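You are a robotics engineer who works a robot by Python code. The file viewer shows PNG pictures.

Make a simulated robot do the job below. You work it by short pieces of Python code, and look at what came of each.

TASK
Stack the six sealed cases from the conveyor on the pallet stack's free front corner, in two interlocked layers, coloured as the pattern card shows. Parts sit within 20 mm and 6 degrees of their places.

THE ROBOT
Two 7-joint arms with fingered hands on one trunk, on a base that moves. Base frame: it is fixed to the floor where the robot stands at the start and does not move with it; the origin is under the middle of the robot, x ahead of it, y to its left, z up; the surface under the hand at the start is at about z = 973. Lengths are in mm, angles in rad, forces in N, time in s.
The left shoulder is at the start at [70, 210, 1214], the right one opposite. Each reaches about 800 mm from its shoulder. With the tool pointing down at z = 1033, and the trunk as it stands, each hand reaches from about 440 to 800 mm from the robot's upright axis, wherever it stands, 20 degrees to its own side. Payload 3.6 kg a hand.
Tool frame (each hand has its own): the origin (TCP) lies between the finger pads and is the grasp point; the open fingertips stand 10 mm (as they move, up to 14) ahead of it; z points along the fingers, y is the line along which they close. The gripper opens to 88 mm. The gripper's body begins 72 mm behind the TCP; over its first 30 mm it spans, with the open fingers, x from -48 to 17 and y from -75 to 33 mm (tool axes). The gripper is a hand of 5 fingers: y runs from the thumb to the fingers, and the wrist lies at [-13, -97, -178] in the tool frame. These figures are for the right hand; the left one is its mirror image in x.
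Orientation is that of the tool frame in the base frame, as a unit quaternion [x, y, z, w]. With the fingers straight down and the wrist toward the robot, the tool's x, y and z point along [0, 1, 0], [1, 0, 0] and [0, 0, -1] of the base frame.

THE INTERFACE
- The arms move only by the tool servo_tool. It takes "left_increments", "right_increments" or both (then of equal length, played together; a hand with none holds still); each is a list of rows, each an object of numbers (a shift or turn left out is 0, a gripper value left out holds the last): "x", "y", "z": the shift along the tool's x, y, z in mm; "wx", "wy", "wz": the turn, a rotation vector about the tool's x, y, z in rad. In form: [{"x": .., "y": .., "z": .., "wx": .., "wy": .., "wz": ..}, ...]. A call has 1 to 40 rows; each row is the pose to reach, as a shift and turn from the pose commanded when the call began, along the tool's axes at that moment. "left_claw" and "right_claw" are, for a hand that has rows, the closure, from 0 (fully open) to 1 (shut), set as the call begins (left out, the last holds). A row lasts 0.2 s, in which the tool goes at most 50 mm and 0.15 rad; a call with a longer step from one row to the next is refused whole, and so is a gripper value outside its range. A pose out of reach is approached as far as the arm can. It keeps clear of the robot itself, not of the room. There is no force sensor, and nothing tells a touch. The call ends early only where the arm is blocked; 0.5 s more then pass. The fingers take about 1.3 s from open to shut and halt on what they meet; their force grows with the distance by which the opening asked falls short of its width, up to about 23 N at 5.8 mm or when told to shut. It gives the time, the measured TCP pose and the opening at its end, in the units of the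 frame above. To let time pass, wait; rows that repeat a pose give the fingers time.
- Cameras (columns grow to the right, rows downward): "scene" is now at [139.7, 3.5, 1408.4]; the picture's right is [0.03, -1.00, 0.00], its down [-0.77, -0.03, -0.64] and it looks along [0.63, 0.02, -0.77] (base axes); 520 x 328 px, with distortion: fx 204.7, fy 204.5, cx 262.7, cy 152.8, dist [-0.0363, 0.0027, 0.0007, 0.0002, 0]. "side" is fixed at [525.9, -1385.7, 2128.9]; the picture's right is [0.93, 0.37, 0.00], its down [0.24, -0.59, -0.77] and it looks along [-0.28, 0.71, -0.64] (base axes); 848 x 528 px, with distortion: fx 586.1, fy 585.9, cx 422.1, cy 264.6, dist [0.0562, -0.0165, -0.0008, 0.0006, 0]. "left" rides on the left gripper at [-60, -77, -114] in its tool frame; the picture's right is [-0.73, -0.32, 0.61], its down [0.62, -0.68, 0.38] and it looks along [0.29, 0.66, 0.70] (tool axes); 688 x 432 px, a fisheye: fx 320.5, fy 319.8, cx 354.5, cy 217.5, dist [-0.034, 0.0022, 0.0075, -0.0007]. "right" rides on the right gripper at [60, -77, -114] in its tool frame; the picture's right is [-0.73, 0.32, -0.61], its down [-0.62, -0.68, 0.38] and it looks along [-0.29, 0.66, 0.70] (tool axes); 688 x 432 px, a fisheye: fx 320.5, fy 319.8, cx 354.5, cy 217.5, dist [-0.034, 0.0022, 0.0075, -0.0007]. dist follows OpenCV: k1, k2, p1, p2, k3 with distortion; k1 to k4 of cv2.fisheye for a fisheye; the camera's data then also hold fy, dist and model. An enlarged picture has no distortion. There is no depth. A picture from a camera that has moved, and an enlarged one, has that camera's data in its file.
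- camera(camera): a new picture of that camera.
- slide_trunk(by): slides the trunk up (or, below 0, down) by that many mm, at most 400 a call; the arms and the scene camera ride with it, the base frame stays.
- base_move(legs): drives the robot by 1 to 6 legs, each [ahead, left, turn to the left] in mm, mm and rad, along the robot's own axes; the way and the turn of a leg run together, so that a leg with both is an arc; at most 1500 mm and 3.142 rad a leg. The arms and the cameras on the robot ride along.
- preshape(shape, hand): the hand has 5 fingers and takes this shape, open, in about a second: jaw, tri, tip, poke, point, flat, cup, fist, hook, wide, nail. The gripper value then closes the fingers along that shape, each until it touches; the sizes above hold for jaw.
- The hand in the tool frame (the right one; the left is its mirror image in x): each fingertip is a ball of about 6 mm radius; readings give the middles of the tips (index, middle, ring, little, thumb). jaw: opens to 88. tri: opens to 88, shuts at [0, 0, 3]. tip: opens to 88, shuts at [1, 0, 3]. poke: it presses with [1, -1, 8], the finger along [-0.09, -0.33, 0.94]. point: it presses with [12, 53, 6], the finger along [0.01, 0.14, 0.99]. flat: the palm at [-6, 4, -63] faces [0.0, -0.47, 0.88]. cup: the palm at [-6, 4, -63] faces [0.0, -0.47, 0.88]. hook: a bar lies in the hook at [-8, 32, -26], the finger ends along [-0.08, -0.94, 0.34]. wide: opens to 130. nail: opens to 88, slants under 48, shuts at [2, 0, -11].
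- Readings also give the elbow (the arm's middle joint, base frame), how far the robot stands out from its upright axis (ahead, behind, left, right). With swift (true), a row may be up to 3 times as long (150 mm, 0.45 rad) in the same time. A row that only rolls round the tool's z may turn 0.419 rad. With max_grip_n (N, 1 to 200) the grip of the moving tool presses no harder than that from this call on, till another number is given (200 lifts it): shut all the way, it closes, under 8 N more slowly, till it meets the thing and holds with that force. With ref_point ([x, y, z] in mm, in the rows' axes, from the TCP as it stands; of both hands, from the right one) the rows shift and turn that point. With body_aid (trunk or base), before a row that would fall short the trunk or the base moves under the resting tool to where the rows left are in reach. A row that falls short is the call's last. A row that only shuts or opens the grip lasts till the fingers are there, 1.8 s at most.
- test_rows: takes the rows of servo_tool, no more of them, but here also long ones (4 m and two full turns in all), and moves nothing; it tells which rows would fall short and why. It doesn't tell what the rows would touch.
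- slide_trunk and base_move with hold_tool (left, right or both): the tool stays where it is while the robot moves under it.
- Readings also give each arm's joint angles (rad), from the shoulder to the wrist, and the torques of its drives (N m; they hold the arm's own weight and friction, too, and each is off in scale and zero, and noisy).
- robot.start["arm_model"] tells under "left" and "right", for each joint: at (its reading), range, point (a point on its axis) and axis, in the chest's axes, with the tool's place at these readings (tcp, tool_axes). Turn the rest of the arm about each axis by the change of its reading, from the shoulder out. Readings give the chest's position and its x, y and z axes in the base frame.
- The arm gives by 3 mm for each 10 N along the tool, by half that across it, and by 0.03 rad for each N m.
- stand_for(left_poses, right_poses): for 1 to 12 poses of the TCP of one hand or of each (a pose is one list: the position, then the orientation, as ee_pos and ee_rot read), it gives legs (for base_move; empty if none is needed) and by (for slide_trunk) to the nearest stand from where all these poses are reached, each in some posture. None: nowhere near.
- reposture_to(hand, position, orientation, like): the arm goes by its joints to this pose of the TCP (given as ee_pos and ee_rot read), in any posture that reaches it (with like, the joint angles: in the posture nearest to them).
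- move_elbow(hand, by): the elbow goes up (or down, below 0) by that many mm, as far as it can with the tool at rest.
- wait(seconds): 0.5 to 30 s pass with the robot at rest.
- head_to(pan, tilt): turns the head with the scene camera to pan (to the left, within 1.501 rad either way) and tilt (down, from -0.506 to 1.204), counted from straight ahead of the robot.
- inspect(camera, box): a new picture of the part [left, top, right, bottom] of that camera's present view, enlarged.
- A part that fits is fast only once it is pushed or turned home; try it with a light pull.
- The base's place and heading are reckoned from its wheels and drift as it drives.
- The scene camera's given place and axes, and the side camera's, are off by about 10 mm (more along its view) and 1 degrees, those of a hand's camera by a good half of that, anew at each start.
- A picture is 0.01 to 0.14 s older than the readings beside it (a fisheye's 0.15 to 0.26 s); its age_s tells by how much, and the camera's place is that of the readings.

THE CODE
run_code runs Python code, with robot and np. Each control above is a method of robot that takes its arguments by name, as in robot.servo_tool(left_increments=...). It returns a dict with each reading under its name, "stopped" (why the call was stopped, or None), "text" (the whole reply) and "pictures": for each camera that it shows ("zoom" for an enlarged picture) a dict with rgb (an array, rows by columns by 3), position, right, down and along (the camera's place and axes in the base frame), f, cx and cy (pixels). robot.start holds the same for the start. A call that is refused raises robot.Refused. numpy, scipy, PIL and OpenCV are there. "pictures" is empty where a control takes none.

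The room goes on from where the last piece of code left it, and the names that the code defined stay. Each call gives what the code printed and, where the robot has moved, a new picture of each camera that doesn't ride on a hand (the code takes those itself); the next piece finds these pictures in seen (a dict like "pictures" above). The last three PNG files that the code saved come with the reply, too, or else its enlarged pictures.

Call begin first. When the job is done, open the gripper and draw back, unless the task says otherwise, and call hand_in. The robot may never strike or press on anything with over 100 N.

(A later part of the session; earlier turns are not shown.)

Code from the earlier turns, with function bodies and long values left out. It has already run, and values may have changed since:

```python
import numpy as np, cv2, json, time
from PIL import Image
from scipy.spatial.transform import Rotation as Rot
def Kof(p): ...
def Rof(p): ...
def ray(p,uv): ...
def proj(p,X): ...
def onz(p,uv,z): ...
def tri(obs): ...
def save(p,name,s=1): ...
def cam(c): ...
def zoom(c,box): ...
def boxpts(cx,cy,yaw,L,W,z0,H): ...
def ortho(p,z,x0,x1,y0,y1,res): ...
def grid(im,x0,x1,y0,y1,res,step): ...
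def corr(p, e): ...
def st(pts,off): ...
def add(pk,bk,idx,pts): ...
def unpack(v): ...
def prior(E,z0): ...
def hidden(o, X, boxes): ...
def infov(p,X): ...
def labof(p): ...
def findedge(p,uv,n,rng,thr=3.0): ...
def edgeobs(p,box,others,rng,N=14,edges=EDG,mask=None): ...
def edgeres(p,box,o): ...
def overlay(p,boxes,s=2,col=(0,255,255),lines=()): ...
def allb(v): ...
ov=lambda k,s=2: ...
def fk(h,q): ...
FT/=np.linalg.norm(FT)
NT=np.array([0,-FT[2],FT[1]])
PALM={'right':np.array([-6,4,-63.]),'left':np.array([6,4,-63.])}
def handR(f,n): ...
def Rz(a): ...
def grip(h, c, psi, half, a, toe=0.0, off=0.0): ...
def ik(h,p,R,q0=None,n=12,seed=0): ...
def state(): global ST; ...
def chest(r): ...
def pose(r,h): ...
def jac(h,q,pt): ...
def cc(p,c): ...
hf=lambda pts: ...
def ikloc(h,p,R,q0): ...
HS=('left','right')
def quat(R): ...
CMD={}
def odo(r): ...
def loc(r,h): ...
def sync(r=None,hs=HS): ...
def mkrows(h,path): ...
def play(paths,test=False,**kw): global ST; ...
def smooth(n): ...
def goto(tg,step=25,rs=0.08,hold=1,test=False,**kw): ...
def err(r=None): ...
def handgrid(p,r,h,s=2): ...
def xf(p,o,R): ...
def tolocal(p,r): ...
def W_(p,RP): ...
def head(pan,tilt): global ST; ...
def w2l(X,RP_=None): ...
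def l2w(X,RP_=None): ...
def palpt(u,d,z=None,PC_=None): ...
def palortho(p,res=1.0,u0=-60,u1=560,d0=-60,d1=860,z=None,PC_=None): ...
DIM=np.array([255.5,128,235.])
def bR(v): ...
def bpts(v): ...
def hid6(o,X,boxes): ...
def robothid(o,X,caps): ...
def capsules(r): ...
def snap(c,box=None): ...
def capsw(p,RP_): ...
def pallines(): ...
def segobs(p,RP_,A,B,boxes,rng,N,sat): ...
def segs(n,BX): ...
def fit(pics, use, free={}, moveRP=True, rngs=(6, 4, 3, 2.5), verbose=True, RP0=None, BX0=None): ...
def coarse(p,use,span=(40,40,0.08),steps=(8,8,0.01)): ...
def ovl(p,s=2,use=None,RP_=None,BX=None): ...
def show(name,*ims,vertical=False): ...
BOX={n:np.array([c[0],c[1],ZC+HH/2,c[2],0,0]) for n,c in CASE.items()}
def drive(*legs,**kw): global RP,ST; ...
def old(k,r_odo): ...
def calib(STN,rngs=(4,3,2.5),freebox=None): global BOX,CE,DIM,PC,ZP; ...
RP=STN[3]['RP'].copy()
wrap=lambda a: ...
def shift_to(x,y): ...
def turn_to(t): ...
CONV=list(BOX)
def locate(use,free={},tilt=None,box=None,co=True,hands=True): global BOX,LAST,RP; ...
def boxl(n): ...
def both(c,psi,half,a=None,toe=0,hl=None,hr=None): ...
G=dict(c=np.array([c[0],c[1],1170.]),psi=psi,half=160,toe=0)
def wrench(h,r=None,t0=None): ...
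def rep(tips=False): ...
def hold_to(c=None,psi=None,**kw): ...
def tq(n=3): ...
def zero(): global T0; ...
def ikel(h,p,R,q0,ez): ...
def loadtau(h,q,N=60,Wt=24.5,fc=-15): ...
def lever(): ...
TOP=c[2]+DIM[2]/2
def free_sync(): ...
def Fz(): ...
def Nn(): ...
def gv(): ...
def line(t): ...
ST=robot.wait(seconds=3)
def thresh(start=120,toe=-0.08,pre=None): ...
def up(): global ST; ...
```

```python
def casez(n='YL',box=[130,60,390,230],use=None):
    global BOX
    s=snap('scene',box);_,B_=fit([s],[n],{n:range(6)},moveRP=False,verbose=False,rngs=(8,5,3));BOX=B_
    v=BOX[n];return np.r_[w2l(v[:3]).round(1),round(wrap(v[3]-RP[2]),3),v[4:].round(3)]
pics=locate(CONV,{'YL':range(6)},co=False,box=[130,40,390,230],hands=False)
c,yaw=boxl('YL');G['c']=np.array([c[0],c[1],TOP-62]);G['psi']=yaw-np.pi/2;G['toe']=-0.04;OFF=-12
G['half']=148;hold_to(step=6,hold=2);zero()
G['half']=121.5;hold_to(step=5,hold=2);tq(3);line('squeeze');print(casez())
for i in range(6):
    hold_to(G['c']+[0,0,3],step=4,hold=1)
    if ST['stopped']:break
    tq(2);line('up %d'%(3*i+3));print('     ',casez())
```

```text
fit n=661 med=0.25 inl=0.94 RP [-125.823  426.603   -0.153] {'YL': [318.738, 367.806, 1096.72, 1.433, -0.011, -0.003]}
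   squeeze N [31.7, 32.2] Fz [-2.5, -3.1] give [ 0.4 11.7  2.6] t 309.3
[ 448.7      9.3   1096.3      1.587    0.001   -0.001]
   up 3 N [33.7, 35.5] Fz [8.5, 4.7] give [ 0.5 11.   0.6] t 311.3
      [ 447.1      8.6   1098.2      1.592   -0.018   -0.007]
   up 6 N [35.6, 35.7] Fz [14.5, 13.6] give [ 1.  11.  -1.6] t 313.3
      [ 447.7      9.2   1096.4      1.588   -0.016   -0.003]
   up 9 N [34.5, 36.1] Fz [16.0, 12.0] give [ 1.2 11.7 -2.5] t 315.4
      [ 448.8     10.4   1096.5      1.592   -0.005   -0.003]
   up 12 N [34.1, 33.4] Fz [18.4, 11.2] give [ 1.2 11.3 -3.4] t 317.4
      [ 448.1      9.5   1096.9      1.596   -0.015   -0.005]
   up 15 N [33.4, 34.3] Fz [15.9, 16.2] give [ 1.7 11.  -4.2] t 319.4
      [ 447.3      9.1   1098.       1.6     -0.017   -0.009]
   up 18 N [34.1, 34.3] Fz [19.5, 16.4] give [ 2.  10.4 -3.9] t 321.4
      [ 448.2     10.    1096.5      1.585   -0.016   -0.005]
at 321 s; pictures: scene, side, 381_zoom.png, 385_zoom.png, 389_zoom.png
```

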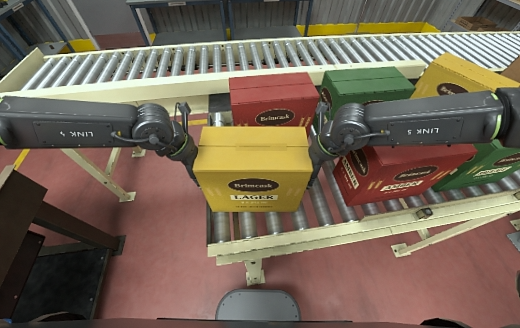

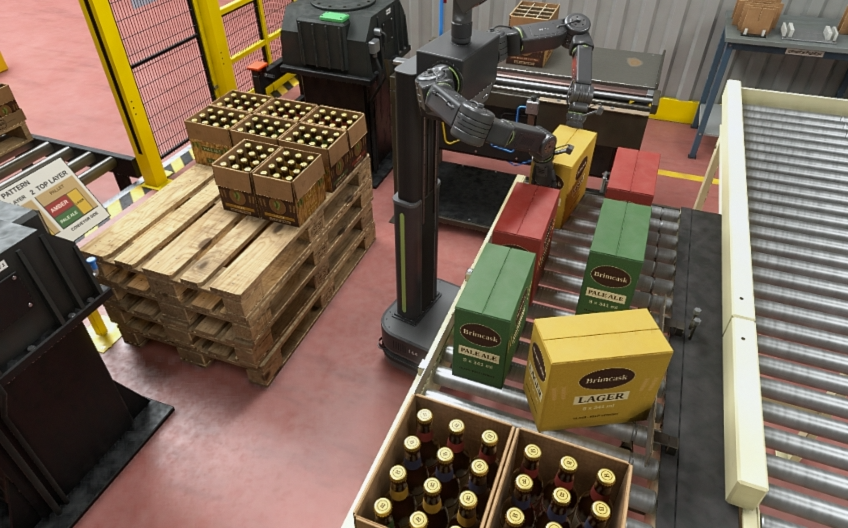

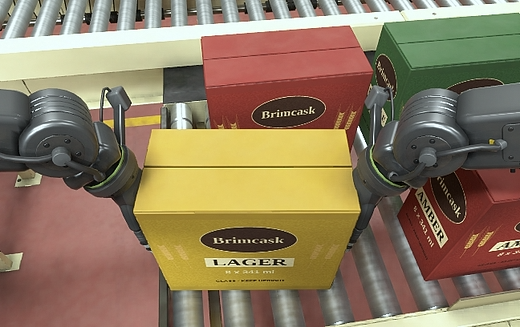

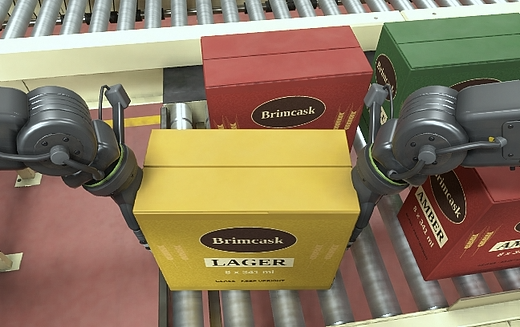

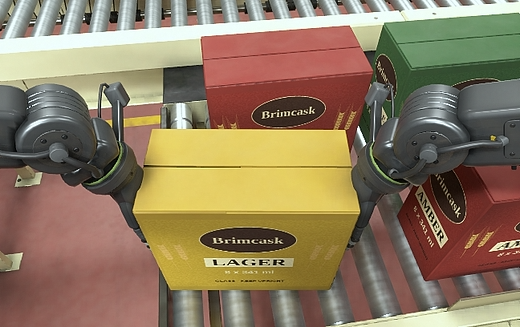

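```python
for i in range(10):
    ST=robot.wait(seconds=0.5 if i<6 else 3);line('')
hold_to(G['c']+[0,0,8],step=8,hold=0);line('up')
for i in range(8):
    ST=robot.wait(seconds=0.5 if i<6 else 3);line('')
print(ST['text'])
```

```text
N [34.7, 34.7] Fz [18.6, 14.9] give [ 1.7 10.7 -3.4] t 321.9
    N [35.1, 32.6] Fz [17.4, 15.0] give [ 1.7 10.7 -3.4] t 322.4
    N [33.3, 32.7] Fz [18.2, 15.8] give [ 1.7 10.7 -3.4] t 322.9
    N [33.1, 33.0] Fz [19.2, 14.7] give [ 1.5 10.8 -3.3] t 323.5
    N [35.6, 34.2] Fz [16.9, 15.7] give [ 1.6 10.8 -3.2] t 324.0
    N [33.7, 33.0] Fz [16.1, 15.3] give [ 1.7 10.8 -3.1] t 324.5
    N [33.5, 33.6] Fz [16.5, 12.8] give [ 0.6 10.4 -3. ] t 327.5
    N [35.6, 34.8] Fz [14.8, 11.9] give [ 0.6 10.4 -2.8] t 330.5
    N [33.5, 34.2] Fz [15.7, 11.9] give [ 0.7 10.5 -2.7] t 333.5
    N [33.4, 33.1] Fz [14.0, 11.8] give [ 1.9  9.6 -2.7] t 336.5
   up N [31.3, 34.2] Fz [22.6, 16.9] give [ 1.3 11.2 -4.7] t 337.3
    N [35.6, 33.8] Fz [19.5, 15.0] give [ 0.9 11.2 -3.8] t 337.8
    N [34.5, 32.3] Fz [19.2, 14.9] give [ 0.9 11.1 -3.8] t 338.3
    N [33.7, 33.3] Fz [20.6, 14.7] give [ 0.9 11.1 -3.7] t 338.8
    N [33.0, 33.0] Fz [19.2, 14.8] give [ 0.6 11.2 -3.3] t 339.3
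    N [34.5, 32.5] Fz [17.6, 14.2] give [ 0.6 10.8 -3.5] t 339.8
    N [34.8, 31.9] Fz [17.7, 14.3] give [ 0.9 10.8 -3.4] t 340.3
    N [32.9, 34.1] Fz [15.1, 13.5] give [ 1.3 10.9 -3.6] t 343.3
    N [33.5, 31.6] Fz [14.4, 13.0] give [ 1.3 10.9 -3.2] t 346.3
t: 346.3
left_ee_pos: [332.8, 434.9, 1145.7]
left_ee_rot: [0.07, 0.857, -0.511, -0.011]
left_grip_width: 0.0
left_shape: flat
left_fingertips: [[-10.1, 82.6, -21.9], [8.6, 88.6, -16.3], [27.7, 83.0, -21.0], [45.7, 63.7, -31.2], [-27.8, 49.5, -40.4]]
left_joint angles: [1.787, 0.908, -2.119, 2.103, -1.508, 0.764, -0.454]
left_joint torques: [14.78, -11.78, 16.42, 7.81, 1.41, -5.04, -0.87]
left_elbow: [229.4, 803.3, 1433.8]
right_ee_pos: [309.8, 284.7, 1148.1]
right_ee_rot: [0.858, -0.055, 0.066, -0.507]
right_grip_width: 0.1
right_shape: flat
right_fingertips: [[10.5, 82.1, -22.5], [-8.7, 89.3, -16.2], [-26.5, 82.7, -19.7], [-46.5, 63.0, -29.1], [29.1, 49.3, -40.0]]
right_joint angles: [1.805, 0.794, -2.131, 2.068, -1.487, 0.731, -0.429]
right_joint torques: [15.84, -9.17, 17.08, 6.22, 1.54, -6.18, -0.77]
right_elbow: [107.3, -38.9, 1440.0]
trunk travel left (down, up): [-939.0, 1.0]
robot x, y, heading: [-120.0, 422.8, -0.165]
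stands out: [514.0, 267.0, 510.0, 485.0]
chest position: [-109.3, 416.9, 1401.0]
chest axes: [[0.9861, -0.1659, -0.0066], [0.1659, 0.9861, -0.0001], [0.0066, -0.001, 1.0]]
head pan, tilt: [0.0, 0.902]
at 346 s; pictures: scene, side
```

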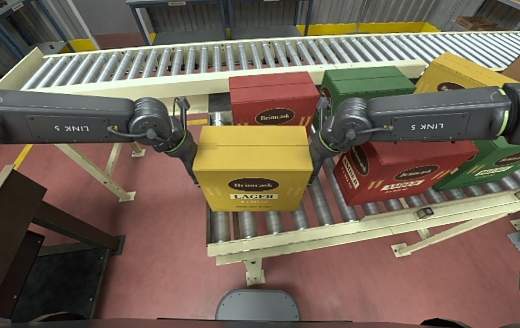

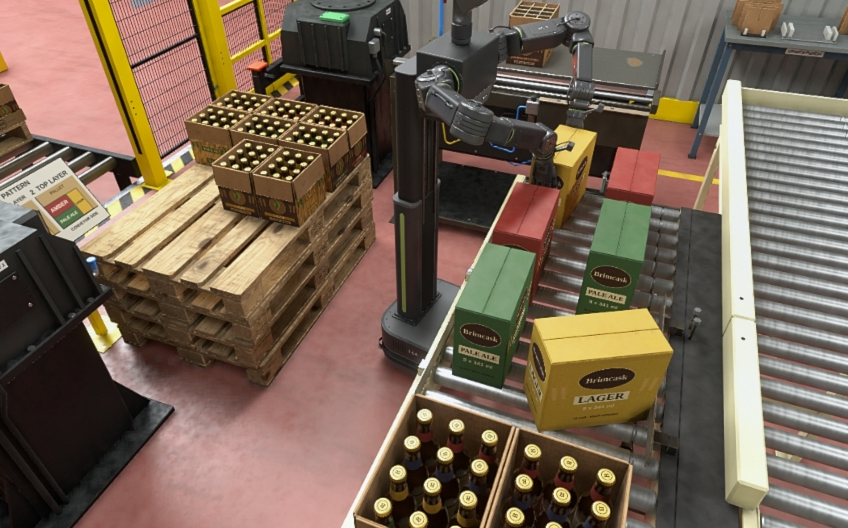

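```python
G['half']=165;hold_to(step=6);
goto(both([440,0,1345],0,190,a=1.25));sync()
pics=locate(CONV,{'YL':[0,1,3]},co=False,hands=False)
for sh in ('wide','cup','hook','flat'):
    ST=robot.preshape(shape=sh,hand='right')
    for cl in (0,0.15,0.3,0.6,1.0):
        ST=robot.servo_tool(right_increments=[{'x':0}],right_claw=cl)
        t=np.array(ST['right_fingertips'])
        print(sh,cl,'w',ST['right_grip_width'],t.round().astype(int).tolist(),' f',((t-PALM['right'])@FT).round(),'n',((t-PALM['right'])@NT).round())
    ST=robot.servo_tool(right_increments=[{'x':0}],right_claw=0)
```

```text
fit n=383 med=0.24 inl=0.96 RP [-126.068  426.262   -0.153] {'YL': [319.372, 368.901, 1096.49, 1.441, -0.016, -0.005]}
wide 0 w 129.2 [[5, 70, -12], [-9, 72, -11], [-23, 72, -14], [-39, 66, -33], [1, -70, -13]]  f [ 82.  84.  83.  69. -42.] n [14. 14. 12. -3. 79.]
wide 0.15 w 109.5 [[5, 62, -4], [-10, 61, -3], [-23, 60, -7], [-36, 58, -24], [-1, -62, -5]]  f [ 79.  79.  76.  66. -31.] n [25. 26. 23.  9. 82.]
wide 0.3 w 90.3 [[5, 49, 3], [-9, 51, 2], [-22, 51, 0], [-36, 50, -17], [0, -52, 0]]  f [ 70.  72.  71.  63. -20.] n [37. 35. 33. 19. 81.]
wide 0.6 w 51.2 [[4, 32, 3], [-9, 32, 3], [-23, 33, 1], [-35, 34, -11], [0, -31, 2]]  f [56. 56. 56. 51. -1.] n [46. 45. 43. 32. 74.]
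wide 1.0 w 0.0 [[4, 0, 4], [-9, 2, 2], [-23, 2, 0], [-36, 4, -10], [-2, -4, 2]]  f [27. 29. 28. 25. 23.] n [61. 58. 56. 47. 61.]
cup 0 w 58.1 [[16, 83, -24], [-8, 91, -18], [-32, 84, -23], [-53, 63, -31], [45, 33, -29]]  f [88. 98. 89. 67. 42.] n [-3. -1. -2.  0. 17.]
cup 0.15 w 52.9 [[16, 81, -20], [-8, 87, -15], [-32, 82, -20], [-54, 60, -28], [46, 34, -30]]  f [88. 96. 89. 66. 42.] n [ 2.  4.  2.  5. 15.]
cup 0.3 w 41.6 [[15, 77, -16], [-7, 86, -12], [-32, 77, -15], [-52, 58, -27], [46, 34, -30]]  f [87. 96. 87. 65. 42.] n [ 8.  6.  8.  7. 15.]
cup 0.6 w 27.9 [[14, 68, -9], [-8, 75, -2], [-30, 69, -8], [-51, 52, -21], [46, 34, -30]]  f [82. 91. 84. 62. 42.] n [18. 21. 18. 14. 15.]
cup 1.0 w 0.0 [[7, 15, -3], [-9, 90, -18], [-24, 12, -2], [-40, 7, -16], [46, 34, -30]]  f [38. 97. 35. 25. 42.] n [48. -1. 50. 40. 15.]
hook 0 w 39.9 [[6, 28, -15], [-8, 30, -9], [-24, 28, -13], [-38, 18, -25], [41, 41, -35]]  f [43. 49. 44. 30. 46.] n [32. 36. 33. 27.  8.]
hook 0.15 w 33.8 [[8, 20, -17], [-10, 23, -13], [-23, 19, -16], [-38, 12, -28], [42, 41, -35]]  f [36. 40. 35. 23. 46.] n [33. 35. 35. 27.  8.]
hook 0.3 w 27.1 [[7, 14, -22], [-9, 16, -17], [-22, 12, -21], [-38, 8, -32], [39, 42, -36]]  f [28. 32. 27. 18. 46.] n [32. 35. 33. 25.  6.]
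hook 0.6 w 16.8 [[7, 9, -31], [-9, 9, -26], [-23, 4, -32], [-37, 2, -42], [39, 42, -36]]  f [20. 22. 15.  8. 46.] n [26. 30. 28. 20.  6.]
hook 1.0 w 0.8 [[6, 2, -47], [-8, 3, -46], [-22, 0, -48], [-37, -1, -52], [33, 44, -37]]  f [ 6.  7.  4.  0. 48.] n [15. 16. 16. 12.  4.]
flat 0 w 80.7 [[10, 80, -21], [-9, 89, -16], [-26, 80, -16], [-46, 60, -26], [36, 47, -40]]  f [87. 97. 89. 67. 49.] n [ 2.  1.  6.  7. -0.]
flat 0.15 w 80.7 [[10, 80, -21], [-9, 89, -16], [-27, 80, -17], [-46, 63, -31], [34, 47, -40]]  f [87. 97. 89. 67. 48.] n [ 2.  1.  5.  0. -0.]
flat 0.3 w 80.7 [[10, 80, -21], [-9, 89, -16], [-27, 78, -14], [-46, 63, -31], [34, 47, -40]]  f [87. 97. 88. 67. 48.] n [ 2.  1.  8.  0. -0.]
flat 0.6 w 80.7 [[10, 80, -21], [-9, 89, -16], [-27, 78, -17], [-46, 63, -31], [34, 47, -40]]  f [87. 97. 87. 67. 48.] n [ 2.  1.  6.  0. -0.]
flat 1.0 w 80.7 [[10, 80, -21], [-9, 89, -16], [-27, 78, -17], [-46, 63, -31], [34, 47, -40]]  f [87. 97. 87. 67. 48.] n [ 2.  1.  6.  0. -0.]
at 402 s; pictures: scene, side
```

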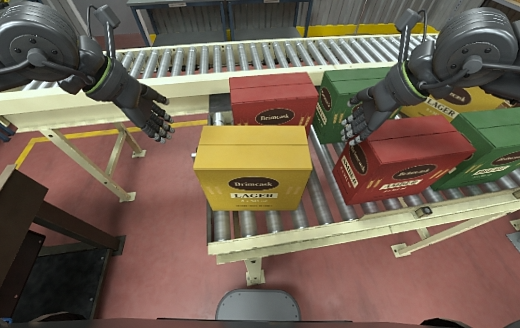

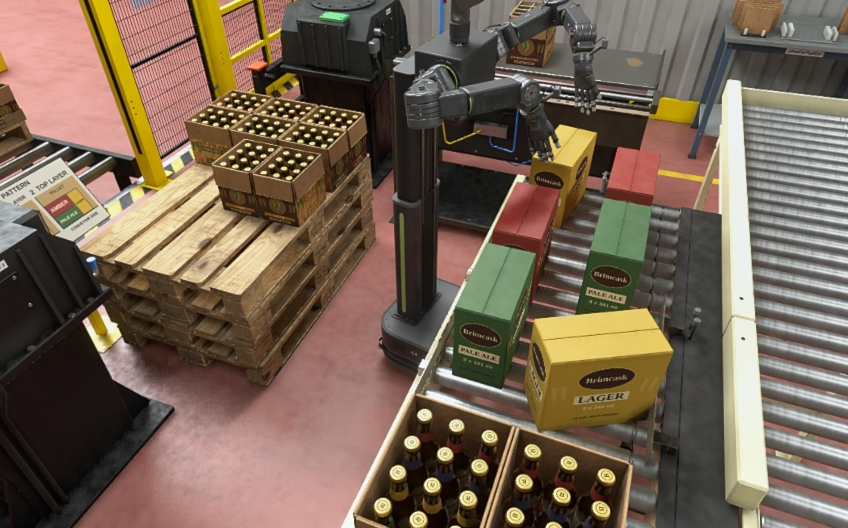

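```python
ST=robot.preshape(shape='wide',hand='right');sync()
tg={'right':grip('right',[480,0,1345],0,45,1.95),'left':grip('left',[440,0,1345],0,300,1.25)}
t=goto(tg,test=True);print(t['text'])
print('lowest',[(tg['right'][0]+tg['right'][1]@np.array(x)).round() for x in ST['right_fingertips']])
```

```text
every row is in reach
left fingertips at the last pose, as now bent (base frame): [[406.0, 641.0, 1268.0], [391.0, 641.0, 1253.0], [371.0, 645.0, 1255.0], [347.0, 648.0, 1269.0], [416.0, 638.0, 1311.0]]
right fingertips at the last pose, as now bent (base frame): [[328.0, 317.0, 1265.0], [315.0, 320.0, 1269.0], [302.0, 320.0, 1276.0], [290.0, 308.0, 1294.0], [380.0, 375.0, 1383.0]]
lowest [array([ 459.,  -32., 1264.]), array([ 446.,  -31., 1268.]), array([ 434.,  -33., 1275.]), array([ 424.,  -47., 1293.]), array([ 501.,   34., 1382.])]
at 403 s; pictures: scene, side
```

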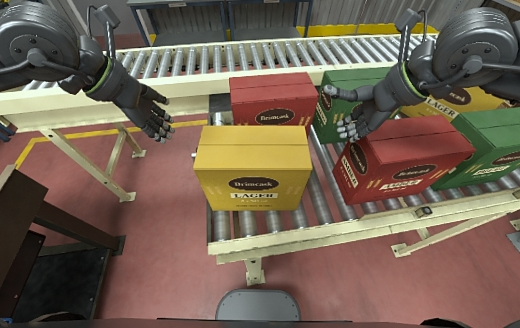

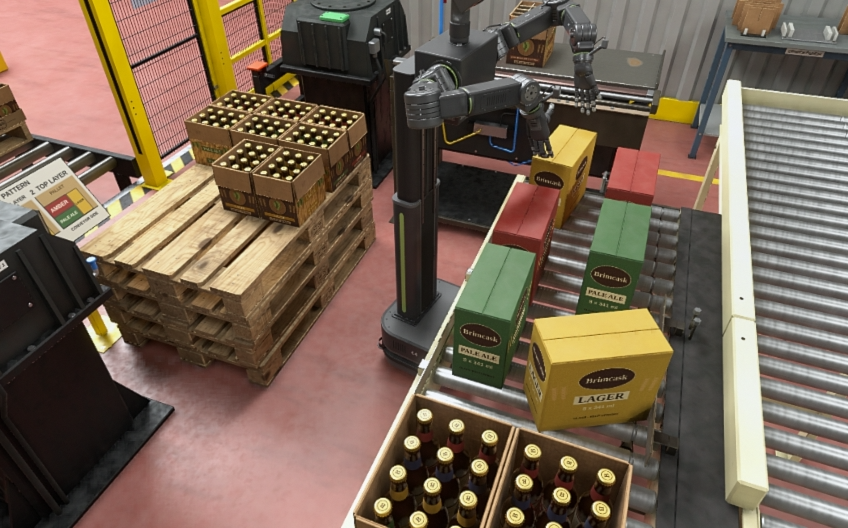

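```python
goto(tg);head(0,0.6)
def toolgrid(p,h,s=3,x=0):
    im=cv2.resize(p['rgb'],None,fx=s,fy=s,interpolation=cv2.INTER_CUBIC);pp,R=loc(ST,h)
    U=lambda y,z:tuple(((proj(p,pp+R@np.array([x,y,z]))[0]+.5)*s).astype(int))
    for y in (-64,0,64): cv2.line(im,U(y,-100),U(y,20),(0,255,255),1)
    for z in range(-100,21,20): cv2.line(im,U(-80,z),U(80,z),(0,255,255) if z else (255,255,0),1)
    for t in ST[h+'_fingertips']:
        u=((proj(p,pp+R@np.array(t))[0]+.5)*s).astype(int);cv2.circle(im,tuple(u),3,(255,0,0),-1)
    return im
s=snap('scene',[195,85,335,225]);show('a.png',toolgrid(s,'right',3))
```

```text
at 408 s; pictures: scene, side, a.png
```

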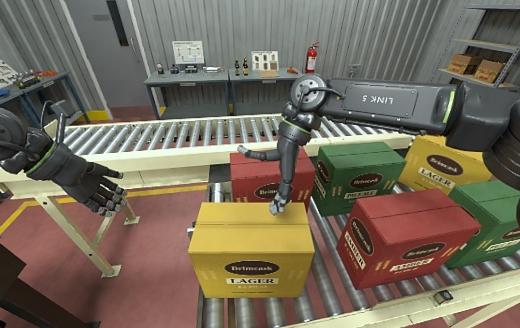

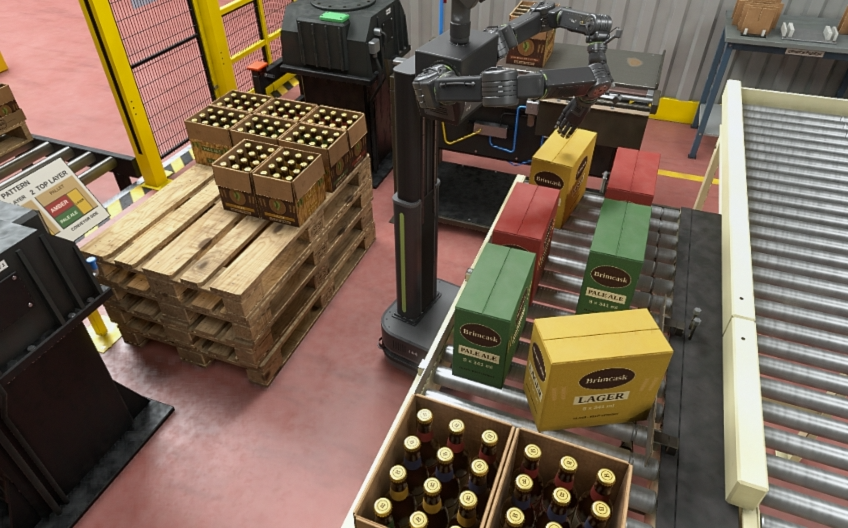

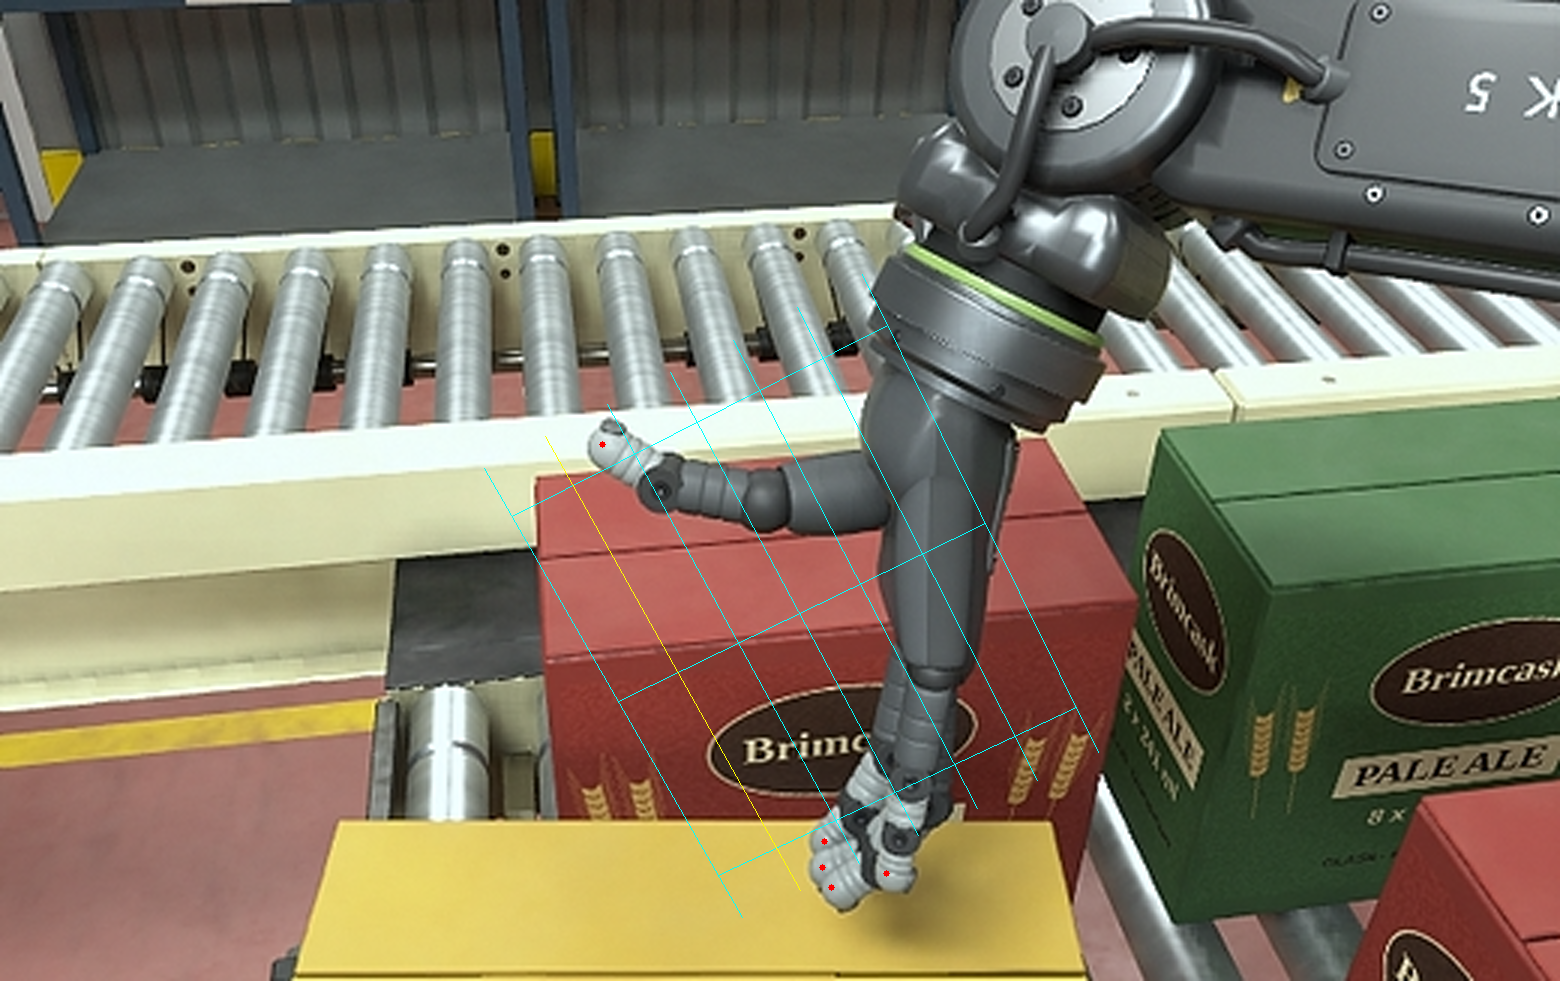

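```python
goto(both([440,0,1345],0,190,a=1.4));ST=robot.preshape(shape='flat',hand='right');ST=robot.servo_tool(right_increments=[{'x':0}],right_claw=0);sync()
pics=locate(CONV,{'YL':[0,1,3]},co=False,tilt=0.9,hands=False)
sz=snap('scene',[190,150,420,280]);b=(130,500,-100,560,0.6)
Image.fromarray(grid(ortho(W_(sz,RP),956,*b),*b,50)).save('a.png')
c,yaw=boxl('YL');G['c']=np.array([c[0],c[1],TOP-55]);G['psi']=yaw-np.pi/2;G['toe']=0.0
goto(both([c[0],c[1],1335],G['psi'],160));G['half']=160;hold_to(step=18);G['half']=146;hold_to(step=6,hold=2);zero()
G['half']=123;hold_to(step=5,hold=2);tq(4)
base=both(G['c'],G['psi'],G['half'],toe=G['toe']);Rg=Rz(G['psi'])
def total(piv):
    M=np.zeros(3);F=np.zeros(3)
    for h in HS:
        w=wrench(h);p,R=loc(ST,h);F+=w[:3];M+=w[3:]+np.cross((p+R@PALM[h]-piv)/1000,w[:3])
    return Rg.T@F,Rg.T@M
for sgn in (1,-1):
    piv=np.array([c[0],c[1],c[2]-DIM[2]/2])+Rg@[sgn*64,0,0];F0,M0=total(piv)
    for ang in (0.05,0.09):
        Rr=Rot.from_rotvec(Rg@[0,sgn*ang,0]).as_matrix()
        goto({h:(piv+Rr@(p-piv),Rr@R) for h,(p,R) in base.items()},step=4,hold=2);tq(5)
        F,M=total(piv);z=casez();print(sgn,ang,'F',F.round(1),'M',M.round(2),'F0',F0.round(1),'M0',M0.round(2),z)
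    goto(base,step=4,hold=2);tq(3)
G['half']=160;hold_to(step=6)
show('b.png',snap('scene',[130,60,390,230])['rgb'])
```

```text
fit n=391 med=0.25 inl=0.95 RP [-125.136  426.833   -0.154] {'YL': [321.927, 368.827, 1096.49, 1.436, -0.016, -0.005]}
1 0.05 F [ 9.5 -1.7 12. ] M [1.62 2.85 0.15] F0 [ 0.7 -0.9  3.3] M0 [1.66 0.54 0.19] [ 451.8     10.5   1097.1      1.593   -0.01    -0.001]
1 0.09 F [12.8 -1.1 14.2] M [ 1.57  3.73 -0.46] F0 [ 0.7 -0.9  3.3] M0 [1.66 0.54 0.19] [ 456.      10.5   1097.8      1.59     0.008   -0.002]
-1 0.05 F [-14.   -2.2   2.6] M [ 1.08 -3.07  0.41] F0 [-18.4   0.5  -5.4] M0 [ 0.99 -2.98  0.57] [ 447.2     10.5   1098.4      1.594   -0.027   -0.   ]
-1 0.09 F [-5.1 -1.  -0.2] M [ 1.28 -1.53  0.1 ] F0 [-18.4   0.5  -5.4] M0 [ 0.99 -2.98  0.57] [ 444.9     10.1   1097.5      1.583   -0.015   -0.003]
at 449 s; pictures: scene, side, a.png, b.png
```

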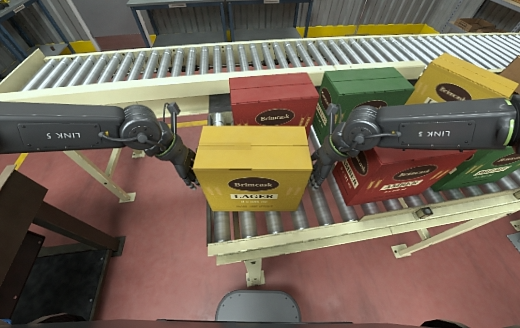

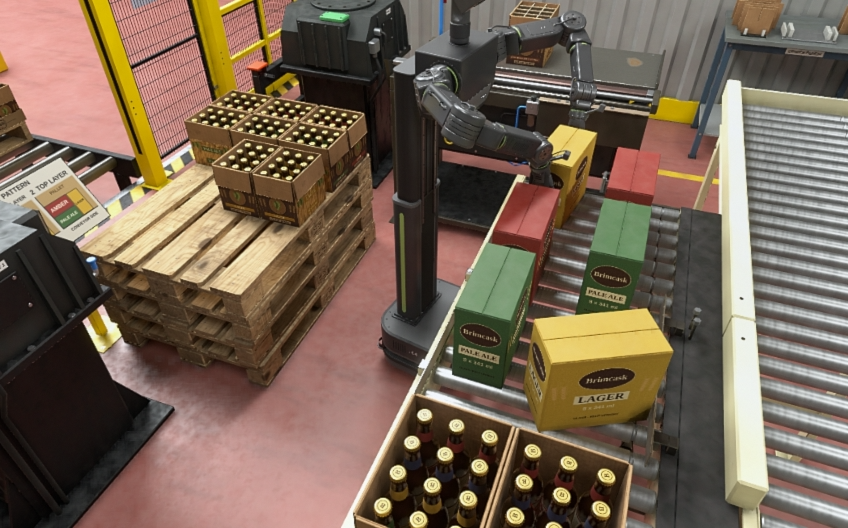

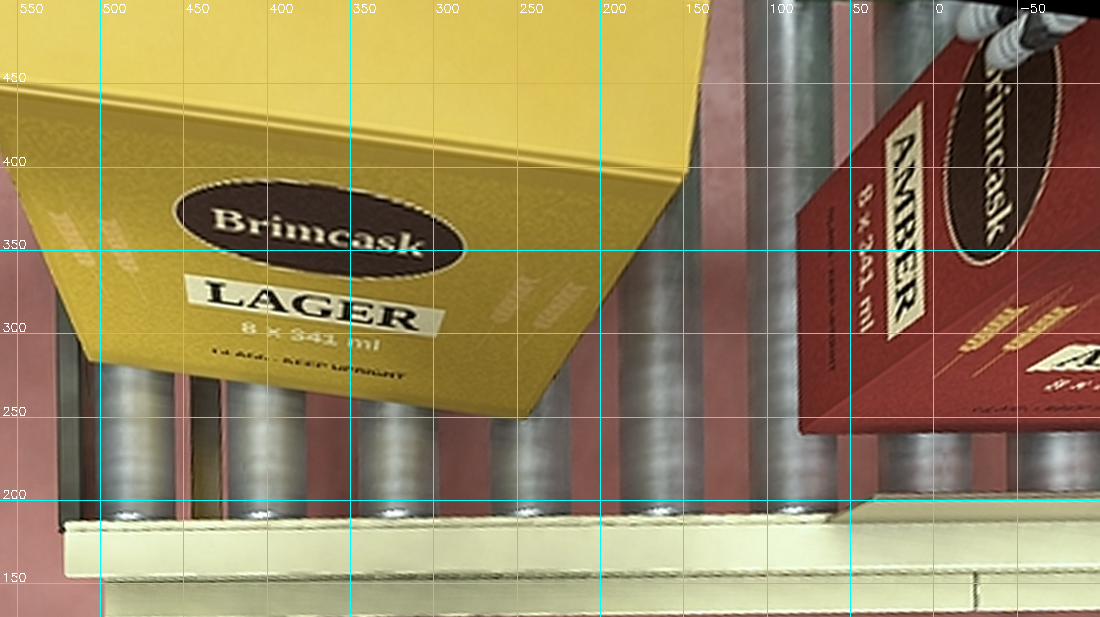

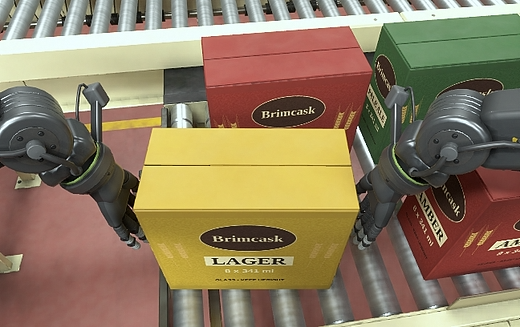

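```python
pp,R=tg['right']
def ontool(uv,x):
    d=ray(s,[(np.array(uv,float)+.5)/3-.5])[0];o=R.T@(s['position']-pp);d=R.T@d;X=o+d*(x-o[0])/d[0]
    return X.round(1),round((X-PALM['right'])@FT,1),round((X-PALM['right'])@NT,1)
for nm,uv,x in [('idx tip',(824,842),5),('mid tip',(822,867),-9),('ring tip',(831,887),-23),('little tip',(886,873),-39),('ring joint',(862,820),-30),('little joint',(899,838),-45),('thumb tip',(602,444),1),('thumb IP',(661,491),-5),('thumb pad',(588,448),1),('thumb IP low',(645,506),1),('flange in',(870,318),-13),('flange out',(1103,372),-13),('motor out',(1170,270),-13)]:
    print(nm,ontool(uv,x))
goto(both([440,0,1345],0,190,a=1.4))
l=snap('left');show('a.png',cv2.resize(l['rgb'],None,fx=1.6,fy=1.6,interpolation=cv2.INTER_CUBIC))
sz=snap('scene',[185,185,305,265]);show('b.png',cv2.resize(sz['rgb'],None,fx=2,fy=2,interpolation=cv2.INTER_CUBIC))
```

```text
idx tip (array([  5. ,  69.3, -12.2]), np.float64(81.5), np.float64(14.2))
mid tip (array([ -9. ,  69.5, -10.8]), np.float64(82.3), np.float64(15.4))
ring tip (array([-23. ,  69.2, -13.2]), np.float64(80.9), np.float64(13.4))
little tip (array([-39. ,  63.8, -31.9]), np.float64(67.4), np.float64(-0.5))
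ring joint (array([-30. ,  50.9, -31.5]), np.float64(56.2), np.float64(5.8))
little joint (array([-45. ,  52.8, -40.5]), np.float64(53.7), np.float64(-3.0))
thumb tip (array([  1. , -72.1, -11.9]), np.float64(-43.2), np.float64(80.8))
thumb IP (array([ -5. , -53.5, -21.4]), np.float64(-31.3), np.float64(63.7))
thumb pad (array([  1. , -72.9,  -7.8]), np.float64(-42.0), np.float64(84.8))
thumb IP low (array([  1. , -50.5, -14.2]), np.float64(-25.2), np.float64(68.7))
flange in (array([-13. , -71.8, -95.2]), np.float64(-82.0), np.float64(7.1))
flange out (array([ -13.,  -30., -145.]), np.float64(-68.5), np.float64(-56.4))
motor out (array([ -13. ,  -47.1, -172. ]), np.float64(-96.2), np.float64(-72.3))
at 452 s; pictures: scene, side, a.png, b.png
```

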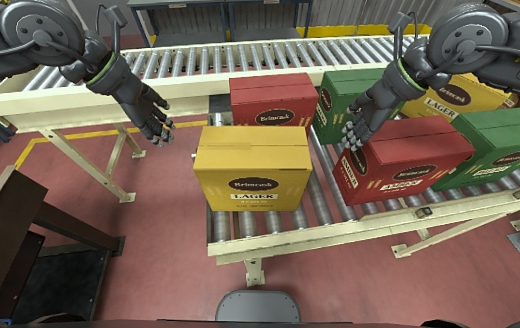

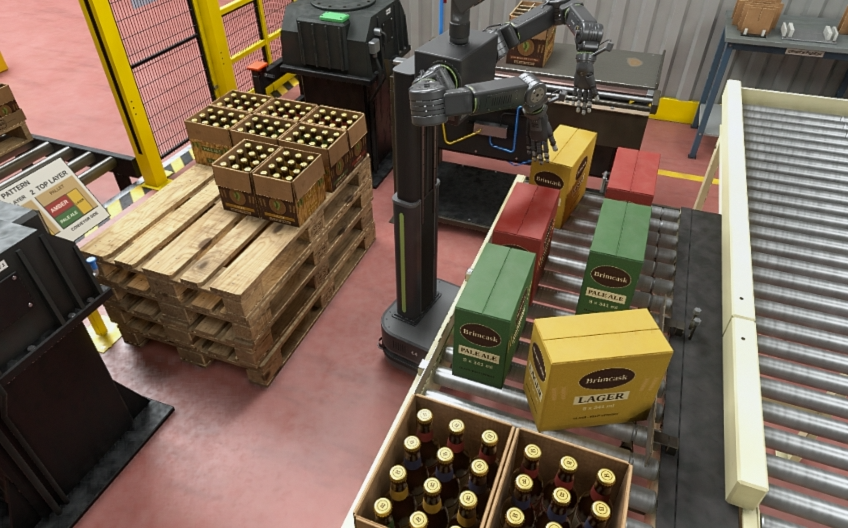

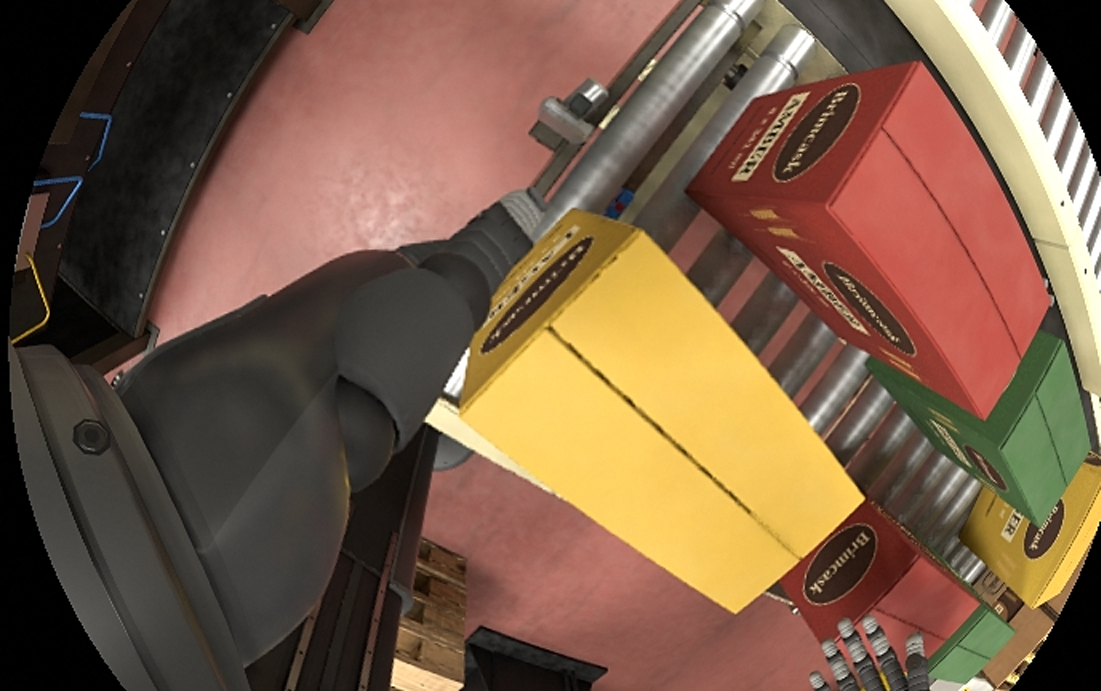

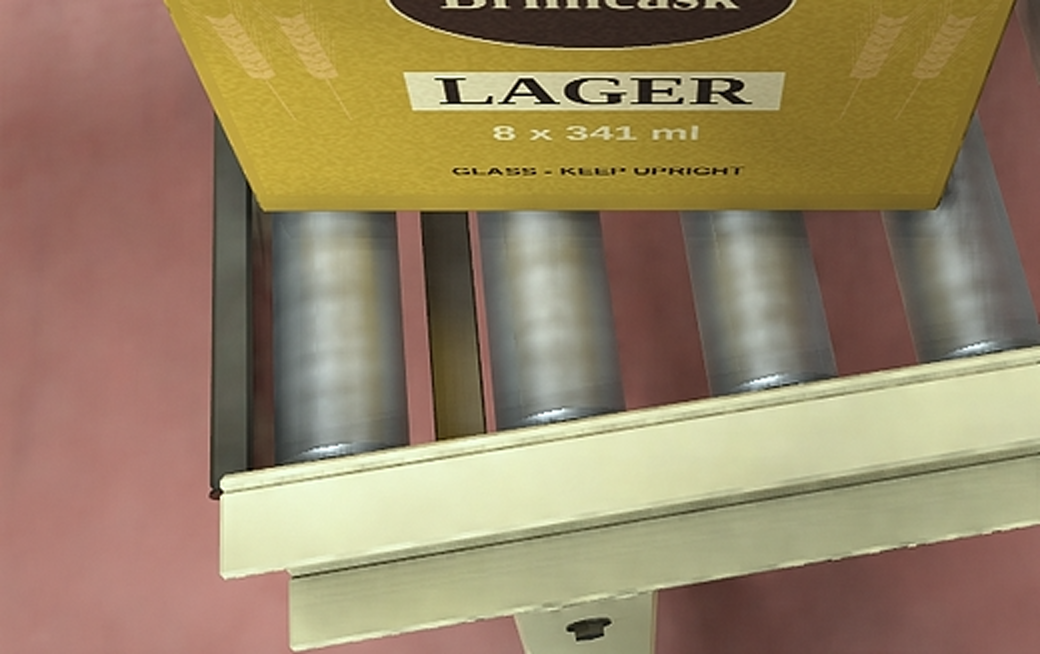

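```python
pics=locate(CONV,{'YL':[0,1,3]},co=False,hands=False)
c,yaw=boxl('YL');G['c']=np.array([c[0],c[1],TOP-60]);G['psi']=yaw-np.pi/2;G['toe']=-0.04
goto(both([c[0],c[1],1335],G['psi'],160,toe=G['toe']));G['half']=160;hold_to(step=18);G['half']=146;hold_to(step=6,hold=2);zero()
G['half']=123;hold_to(step=5,hold=2);hold_to(hold=2,left_claw=1,right_claw=1)
for half in (120,118,116,114,112):
    G['half']=half;hold_to(step=5,hold=4)
    if ST['stopped']:break
    line(half)
sync();G['half']=165;hold_to(step=6,hold=2,left_claw=0,right_claw=0);sync()
```

```text
fit n=393 med=0.24 inl=0.93 RP [-125.795  426.463   -0.154] {'YL': [321.127, 368.571, 1097.469, 1.437, -0.015, -0.003]}
   120 N [39.8, 36.7] Fz [3.2, -3.0] give [ 0.2 12.   2.2] t 463.8
   118 N [47.4, 43.9] Fz [-0.5, -3.0] give [ 0.5 13.9  2.2] t 465.4
STOPPED stopped in row 3 (left hand): the arm was blocked; the commanded pose is now the measured one
at 470 s; pictures: scene, side
```

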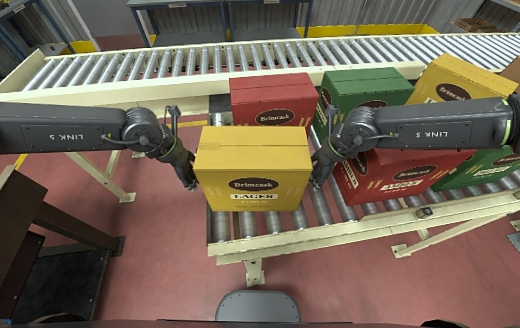

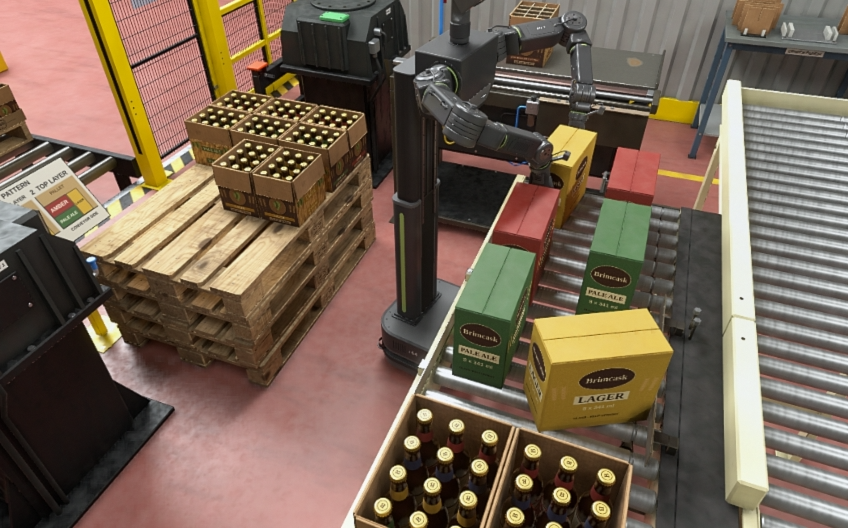

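```python
goto(both([G['c'][0],G['c'][1],1340],G['psi'],185),step=20)
def edge(c,psi,half):
    out={}
    for h in HS:
        sg=1 if h=='left' else -1
        R=Rz(psi)@handR([0,0,-1],[1,0,0]);palm=np.array(c,float)+Rz(psi)@np.array([12,sg*half,0]);out[h]=(palm-R@PALM[h],R)
    return out
t=goto(edge([G['c'][0],G['c'][1],1340],G['psi'],195),test=True);print(t['text'][:300])
for h in HS:
    p,R=edge([G['c'][0],G['c'][1],-240],G['psi'],180)[h];q,e=ikloc(h,p,R,np.array(ST[h+'_joint angles']));print(q.round(2),e)
```

```text
every row is in reach
left fingertips at the last pose, as now bent (base frame): [[370.0, 568.0, 1253.0], [371.0, 548.0, 1244.0], [364.0, 530.0, 1250.0], [361.0, 512.0, 1273.0], [373.0, 592.0, 1291.0]]
right fingertips at the last pose, as now bent (base frame): [[309.0, 150.0, 1253.0], [316.0, 168
[ 1.65  0.88 -2.01  2.08 -2.17  1.11  1.42] 0.0035052780706657364
[ 1.67  0.79 -2.03  2.05 -2.15  1.1   1.43] 0.0031049952333405367
at 472 s; pictures: scene, side
```

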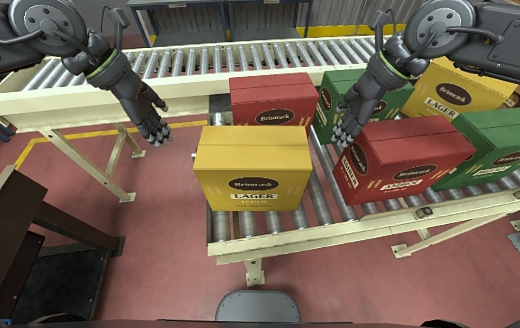

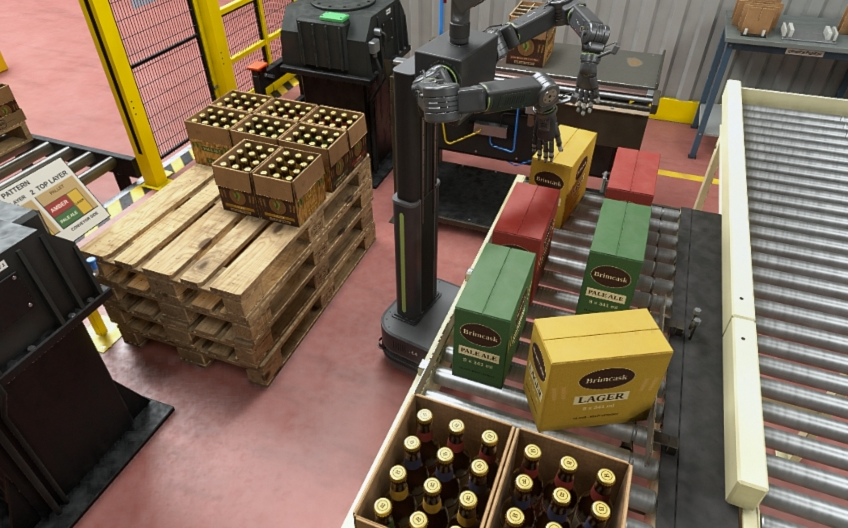

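```python
cz=np.array([G['c'][0],G['c'][1],TOP-45])
goto(edge([cz[0],cz[1],1340],G['psi'],187));goto(edge(cz,G['psi'],187),step=15,hold=2);sync();goto(edge(cz,G['psi'],185),hold=2);zero()
for half in (178,174,170,167,165,163,161,159,157,155,153):
    goto(edge(cz,G['psi'],half),step=5,hold=3)
    if ST['stopped']:break
    line(half)
    if np.mean(Nn())>62:break
show('a.png',snap('scene',[130,60,390,230])['rgb'])
sync();goto(edge(cz,G['psi'],188),step=5,hold=2);sync()
```

```text
178 N [-1.1, 0.4] Fz [0.7, -0.7] give [-1.2  0.4  0.2] t 483.4
   174 N [0.5, 0.6] Fz [0.3, -0.6] give [-1.1  1.3 -0.2] t 484.3
   170 N [1.3, -0.1] Fz [0.5, 0.5] give [-0.8  1.7 -0.4] t 485.2
   167 N [8.7, 7.3] Fz [0.5, 0.1] give [-0.6  2.6 -0.7] t 486.6
   165 N [14.7, 13.6] Fz [-1.4, -2.4] give [-0.3  3.5 -1. ] t 488.0
   163 N [18.9, 18.5] Fz [-0.5, -4.1] give [-1.   5.5 -1. ] t 489.4
   161 N [23.6, 20.4] Fz [-1.5, -0.7] give [ 0.   5.8 -0.9] t 490.8
   159 N [29.0, 27.6] Fz [-1.8, -5.1] give [ 1.6  7.4 -0.7] t 492.2
   157 N [34.9, 29.9] Fz [-0.2, -0.0] give [ 3.2  7.9 -0.4] t 493.6
   155 N [38.3, 35.8] Fz [0.6, -2.3] give [ 2.7 10.  -2.7] t 495.0
   153 N [45.6, 39.5] Fz [-0.3, -1.1] give [ 1.8 11.  -2.2] t 496.4
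at 499 s; pictures: scene, side, a.png
```

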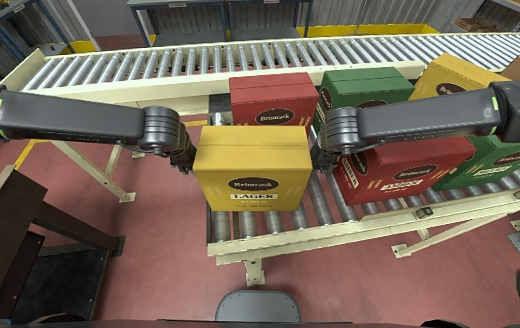

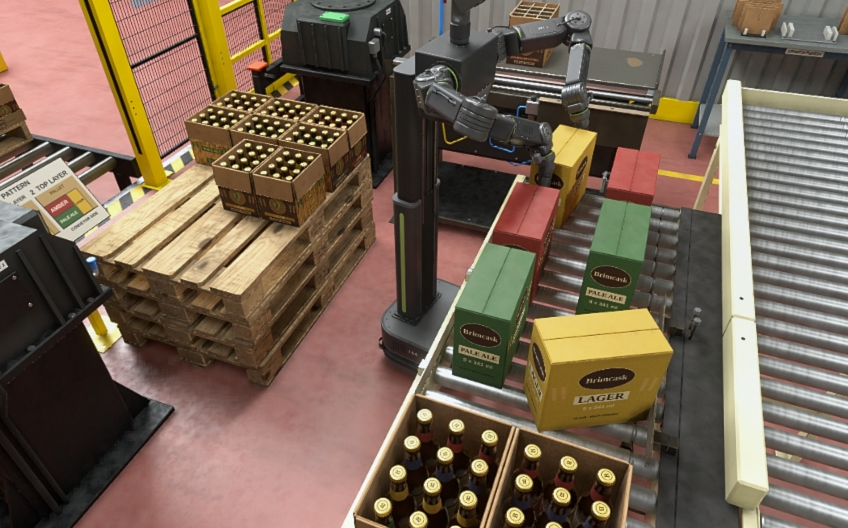

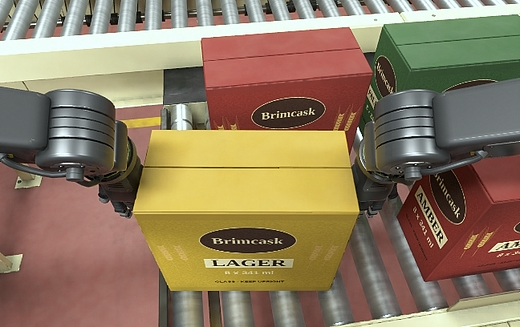

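```python
goto(edge(cz,G['psi'],185),hold=2);zero()
for half in (165,155,153,151.5,150,148.5,147,145.5):
    goto(edge(cz,G['psi'],half),step=5,hold=3)
    if ST['stopped']:break
    line(half)
    if np.mean(Nn())>58:break
sync();goto(edge(cz,G['psi'],188),step=5,hold=2);sync()
```

```text
165 N [20.0, 20.4] Fz [0.5, -1.2] give [0.3 3.2 1.8] t 504.0
STOPPED stopped in row 5 (right hand): the arm was blocked; the commanded pose is now the measured one
at 508 s; pictures: scene, side
```

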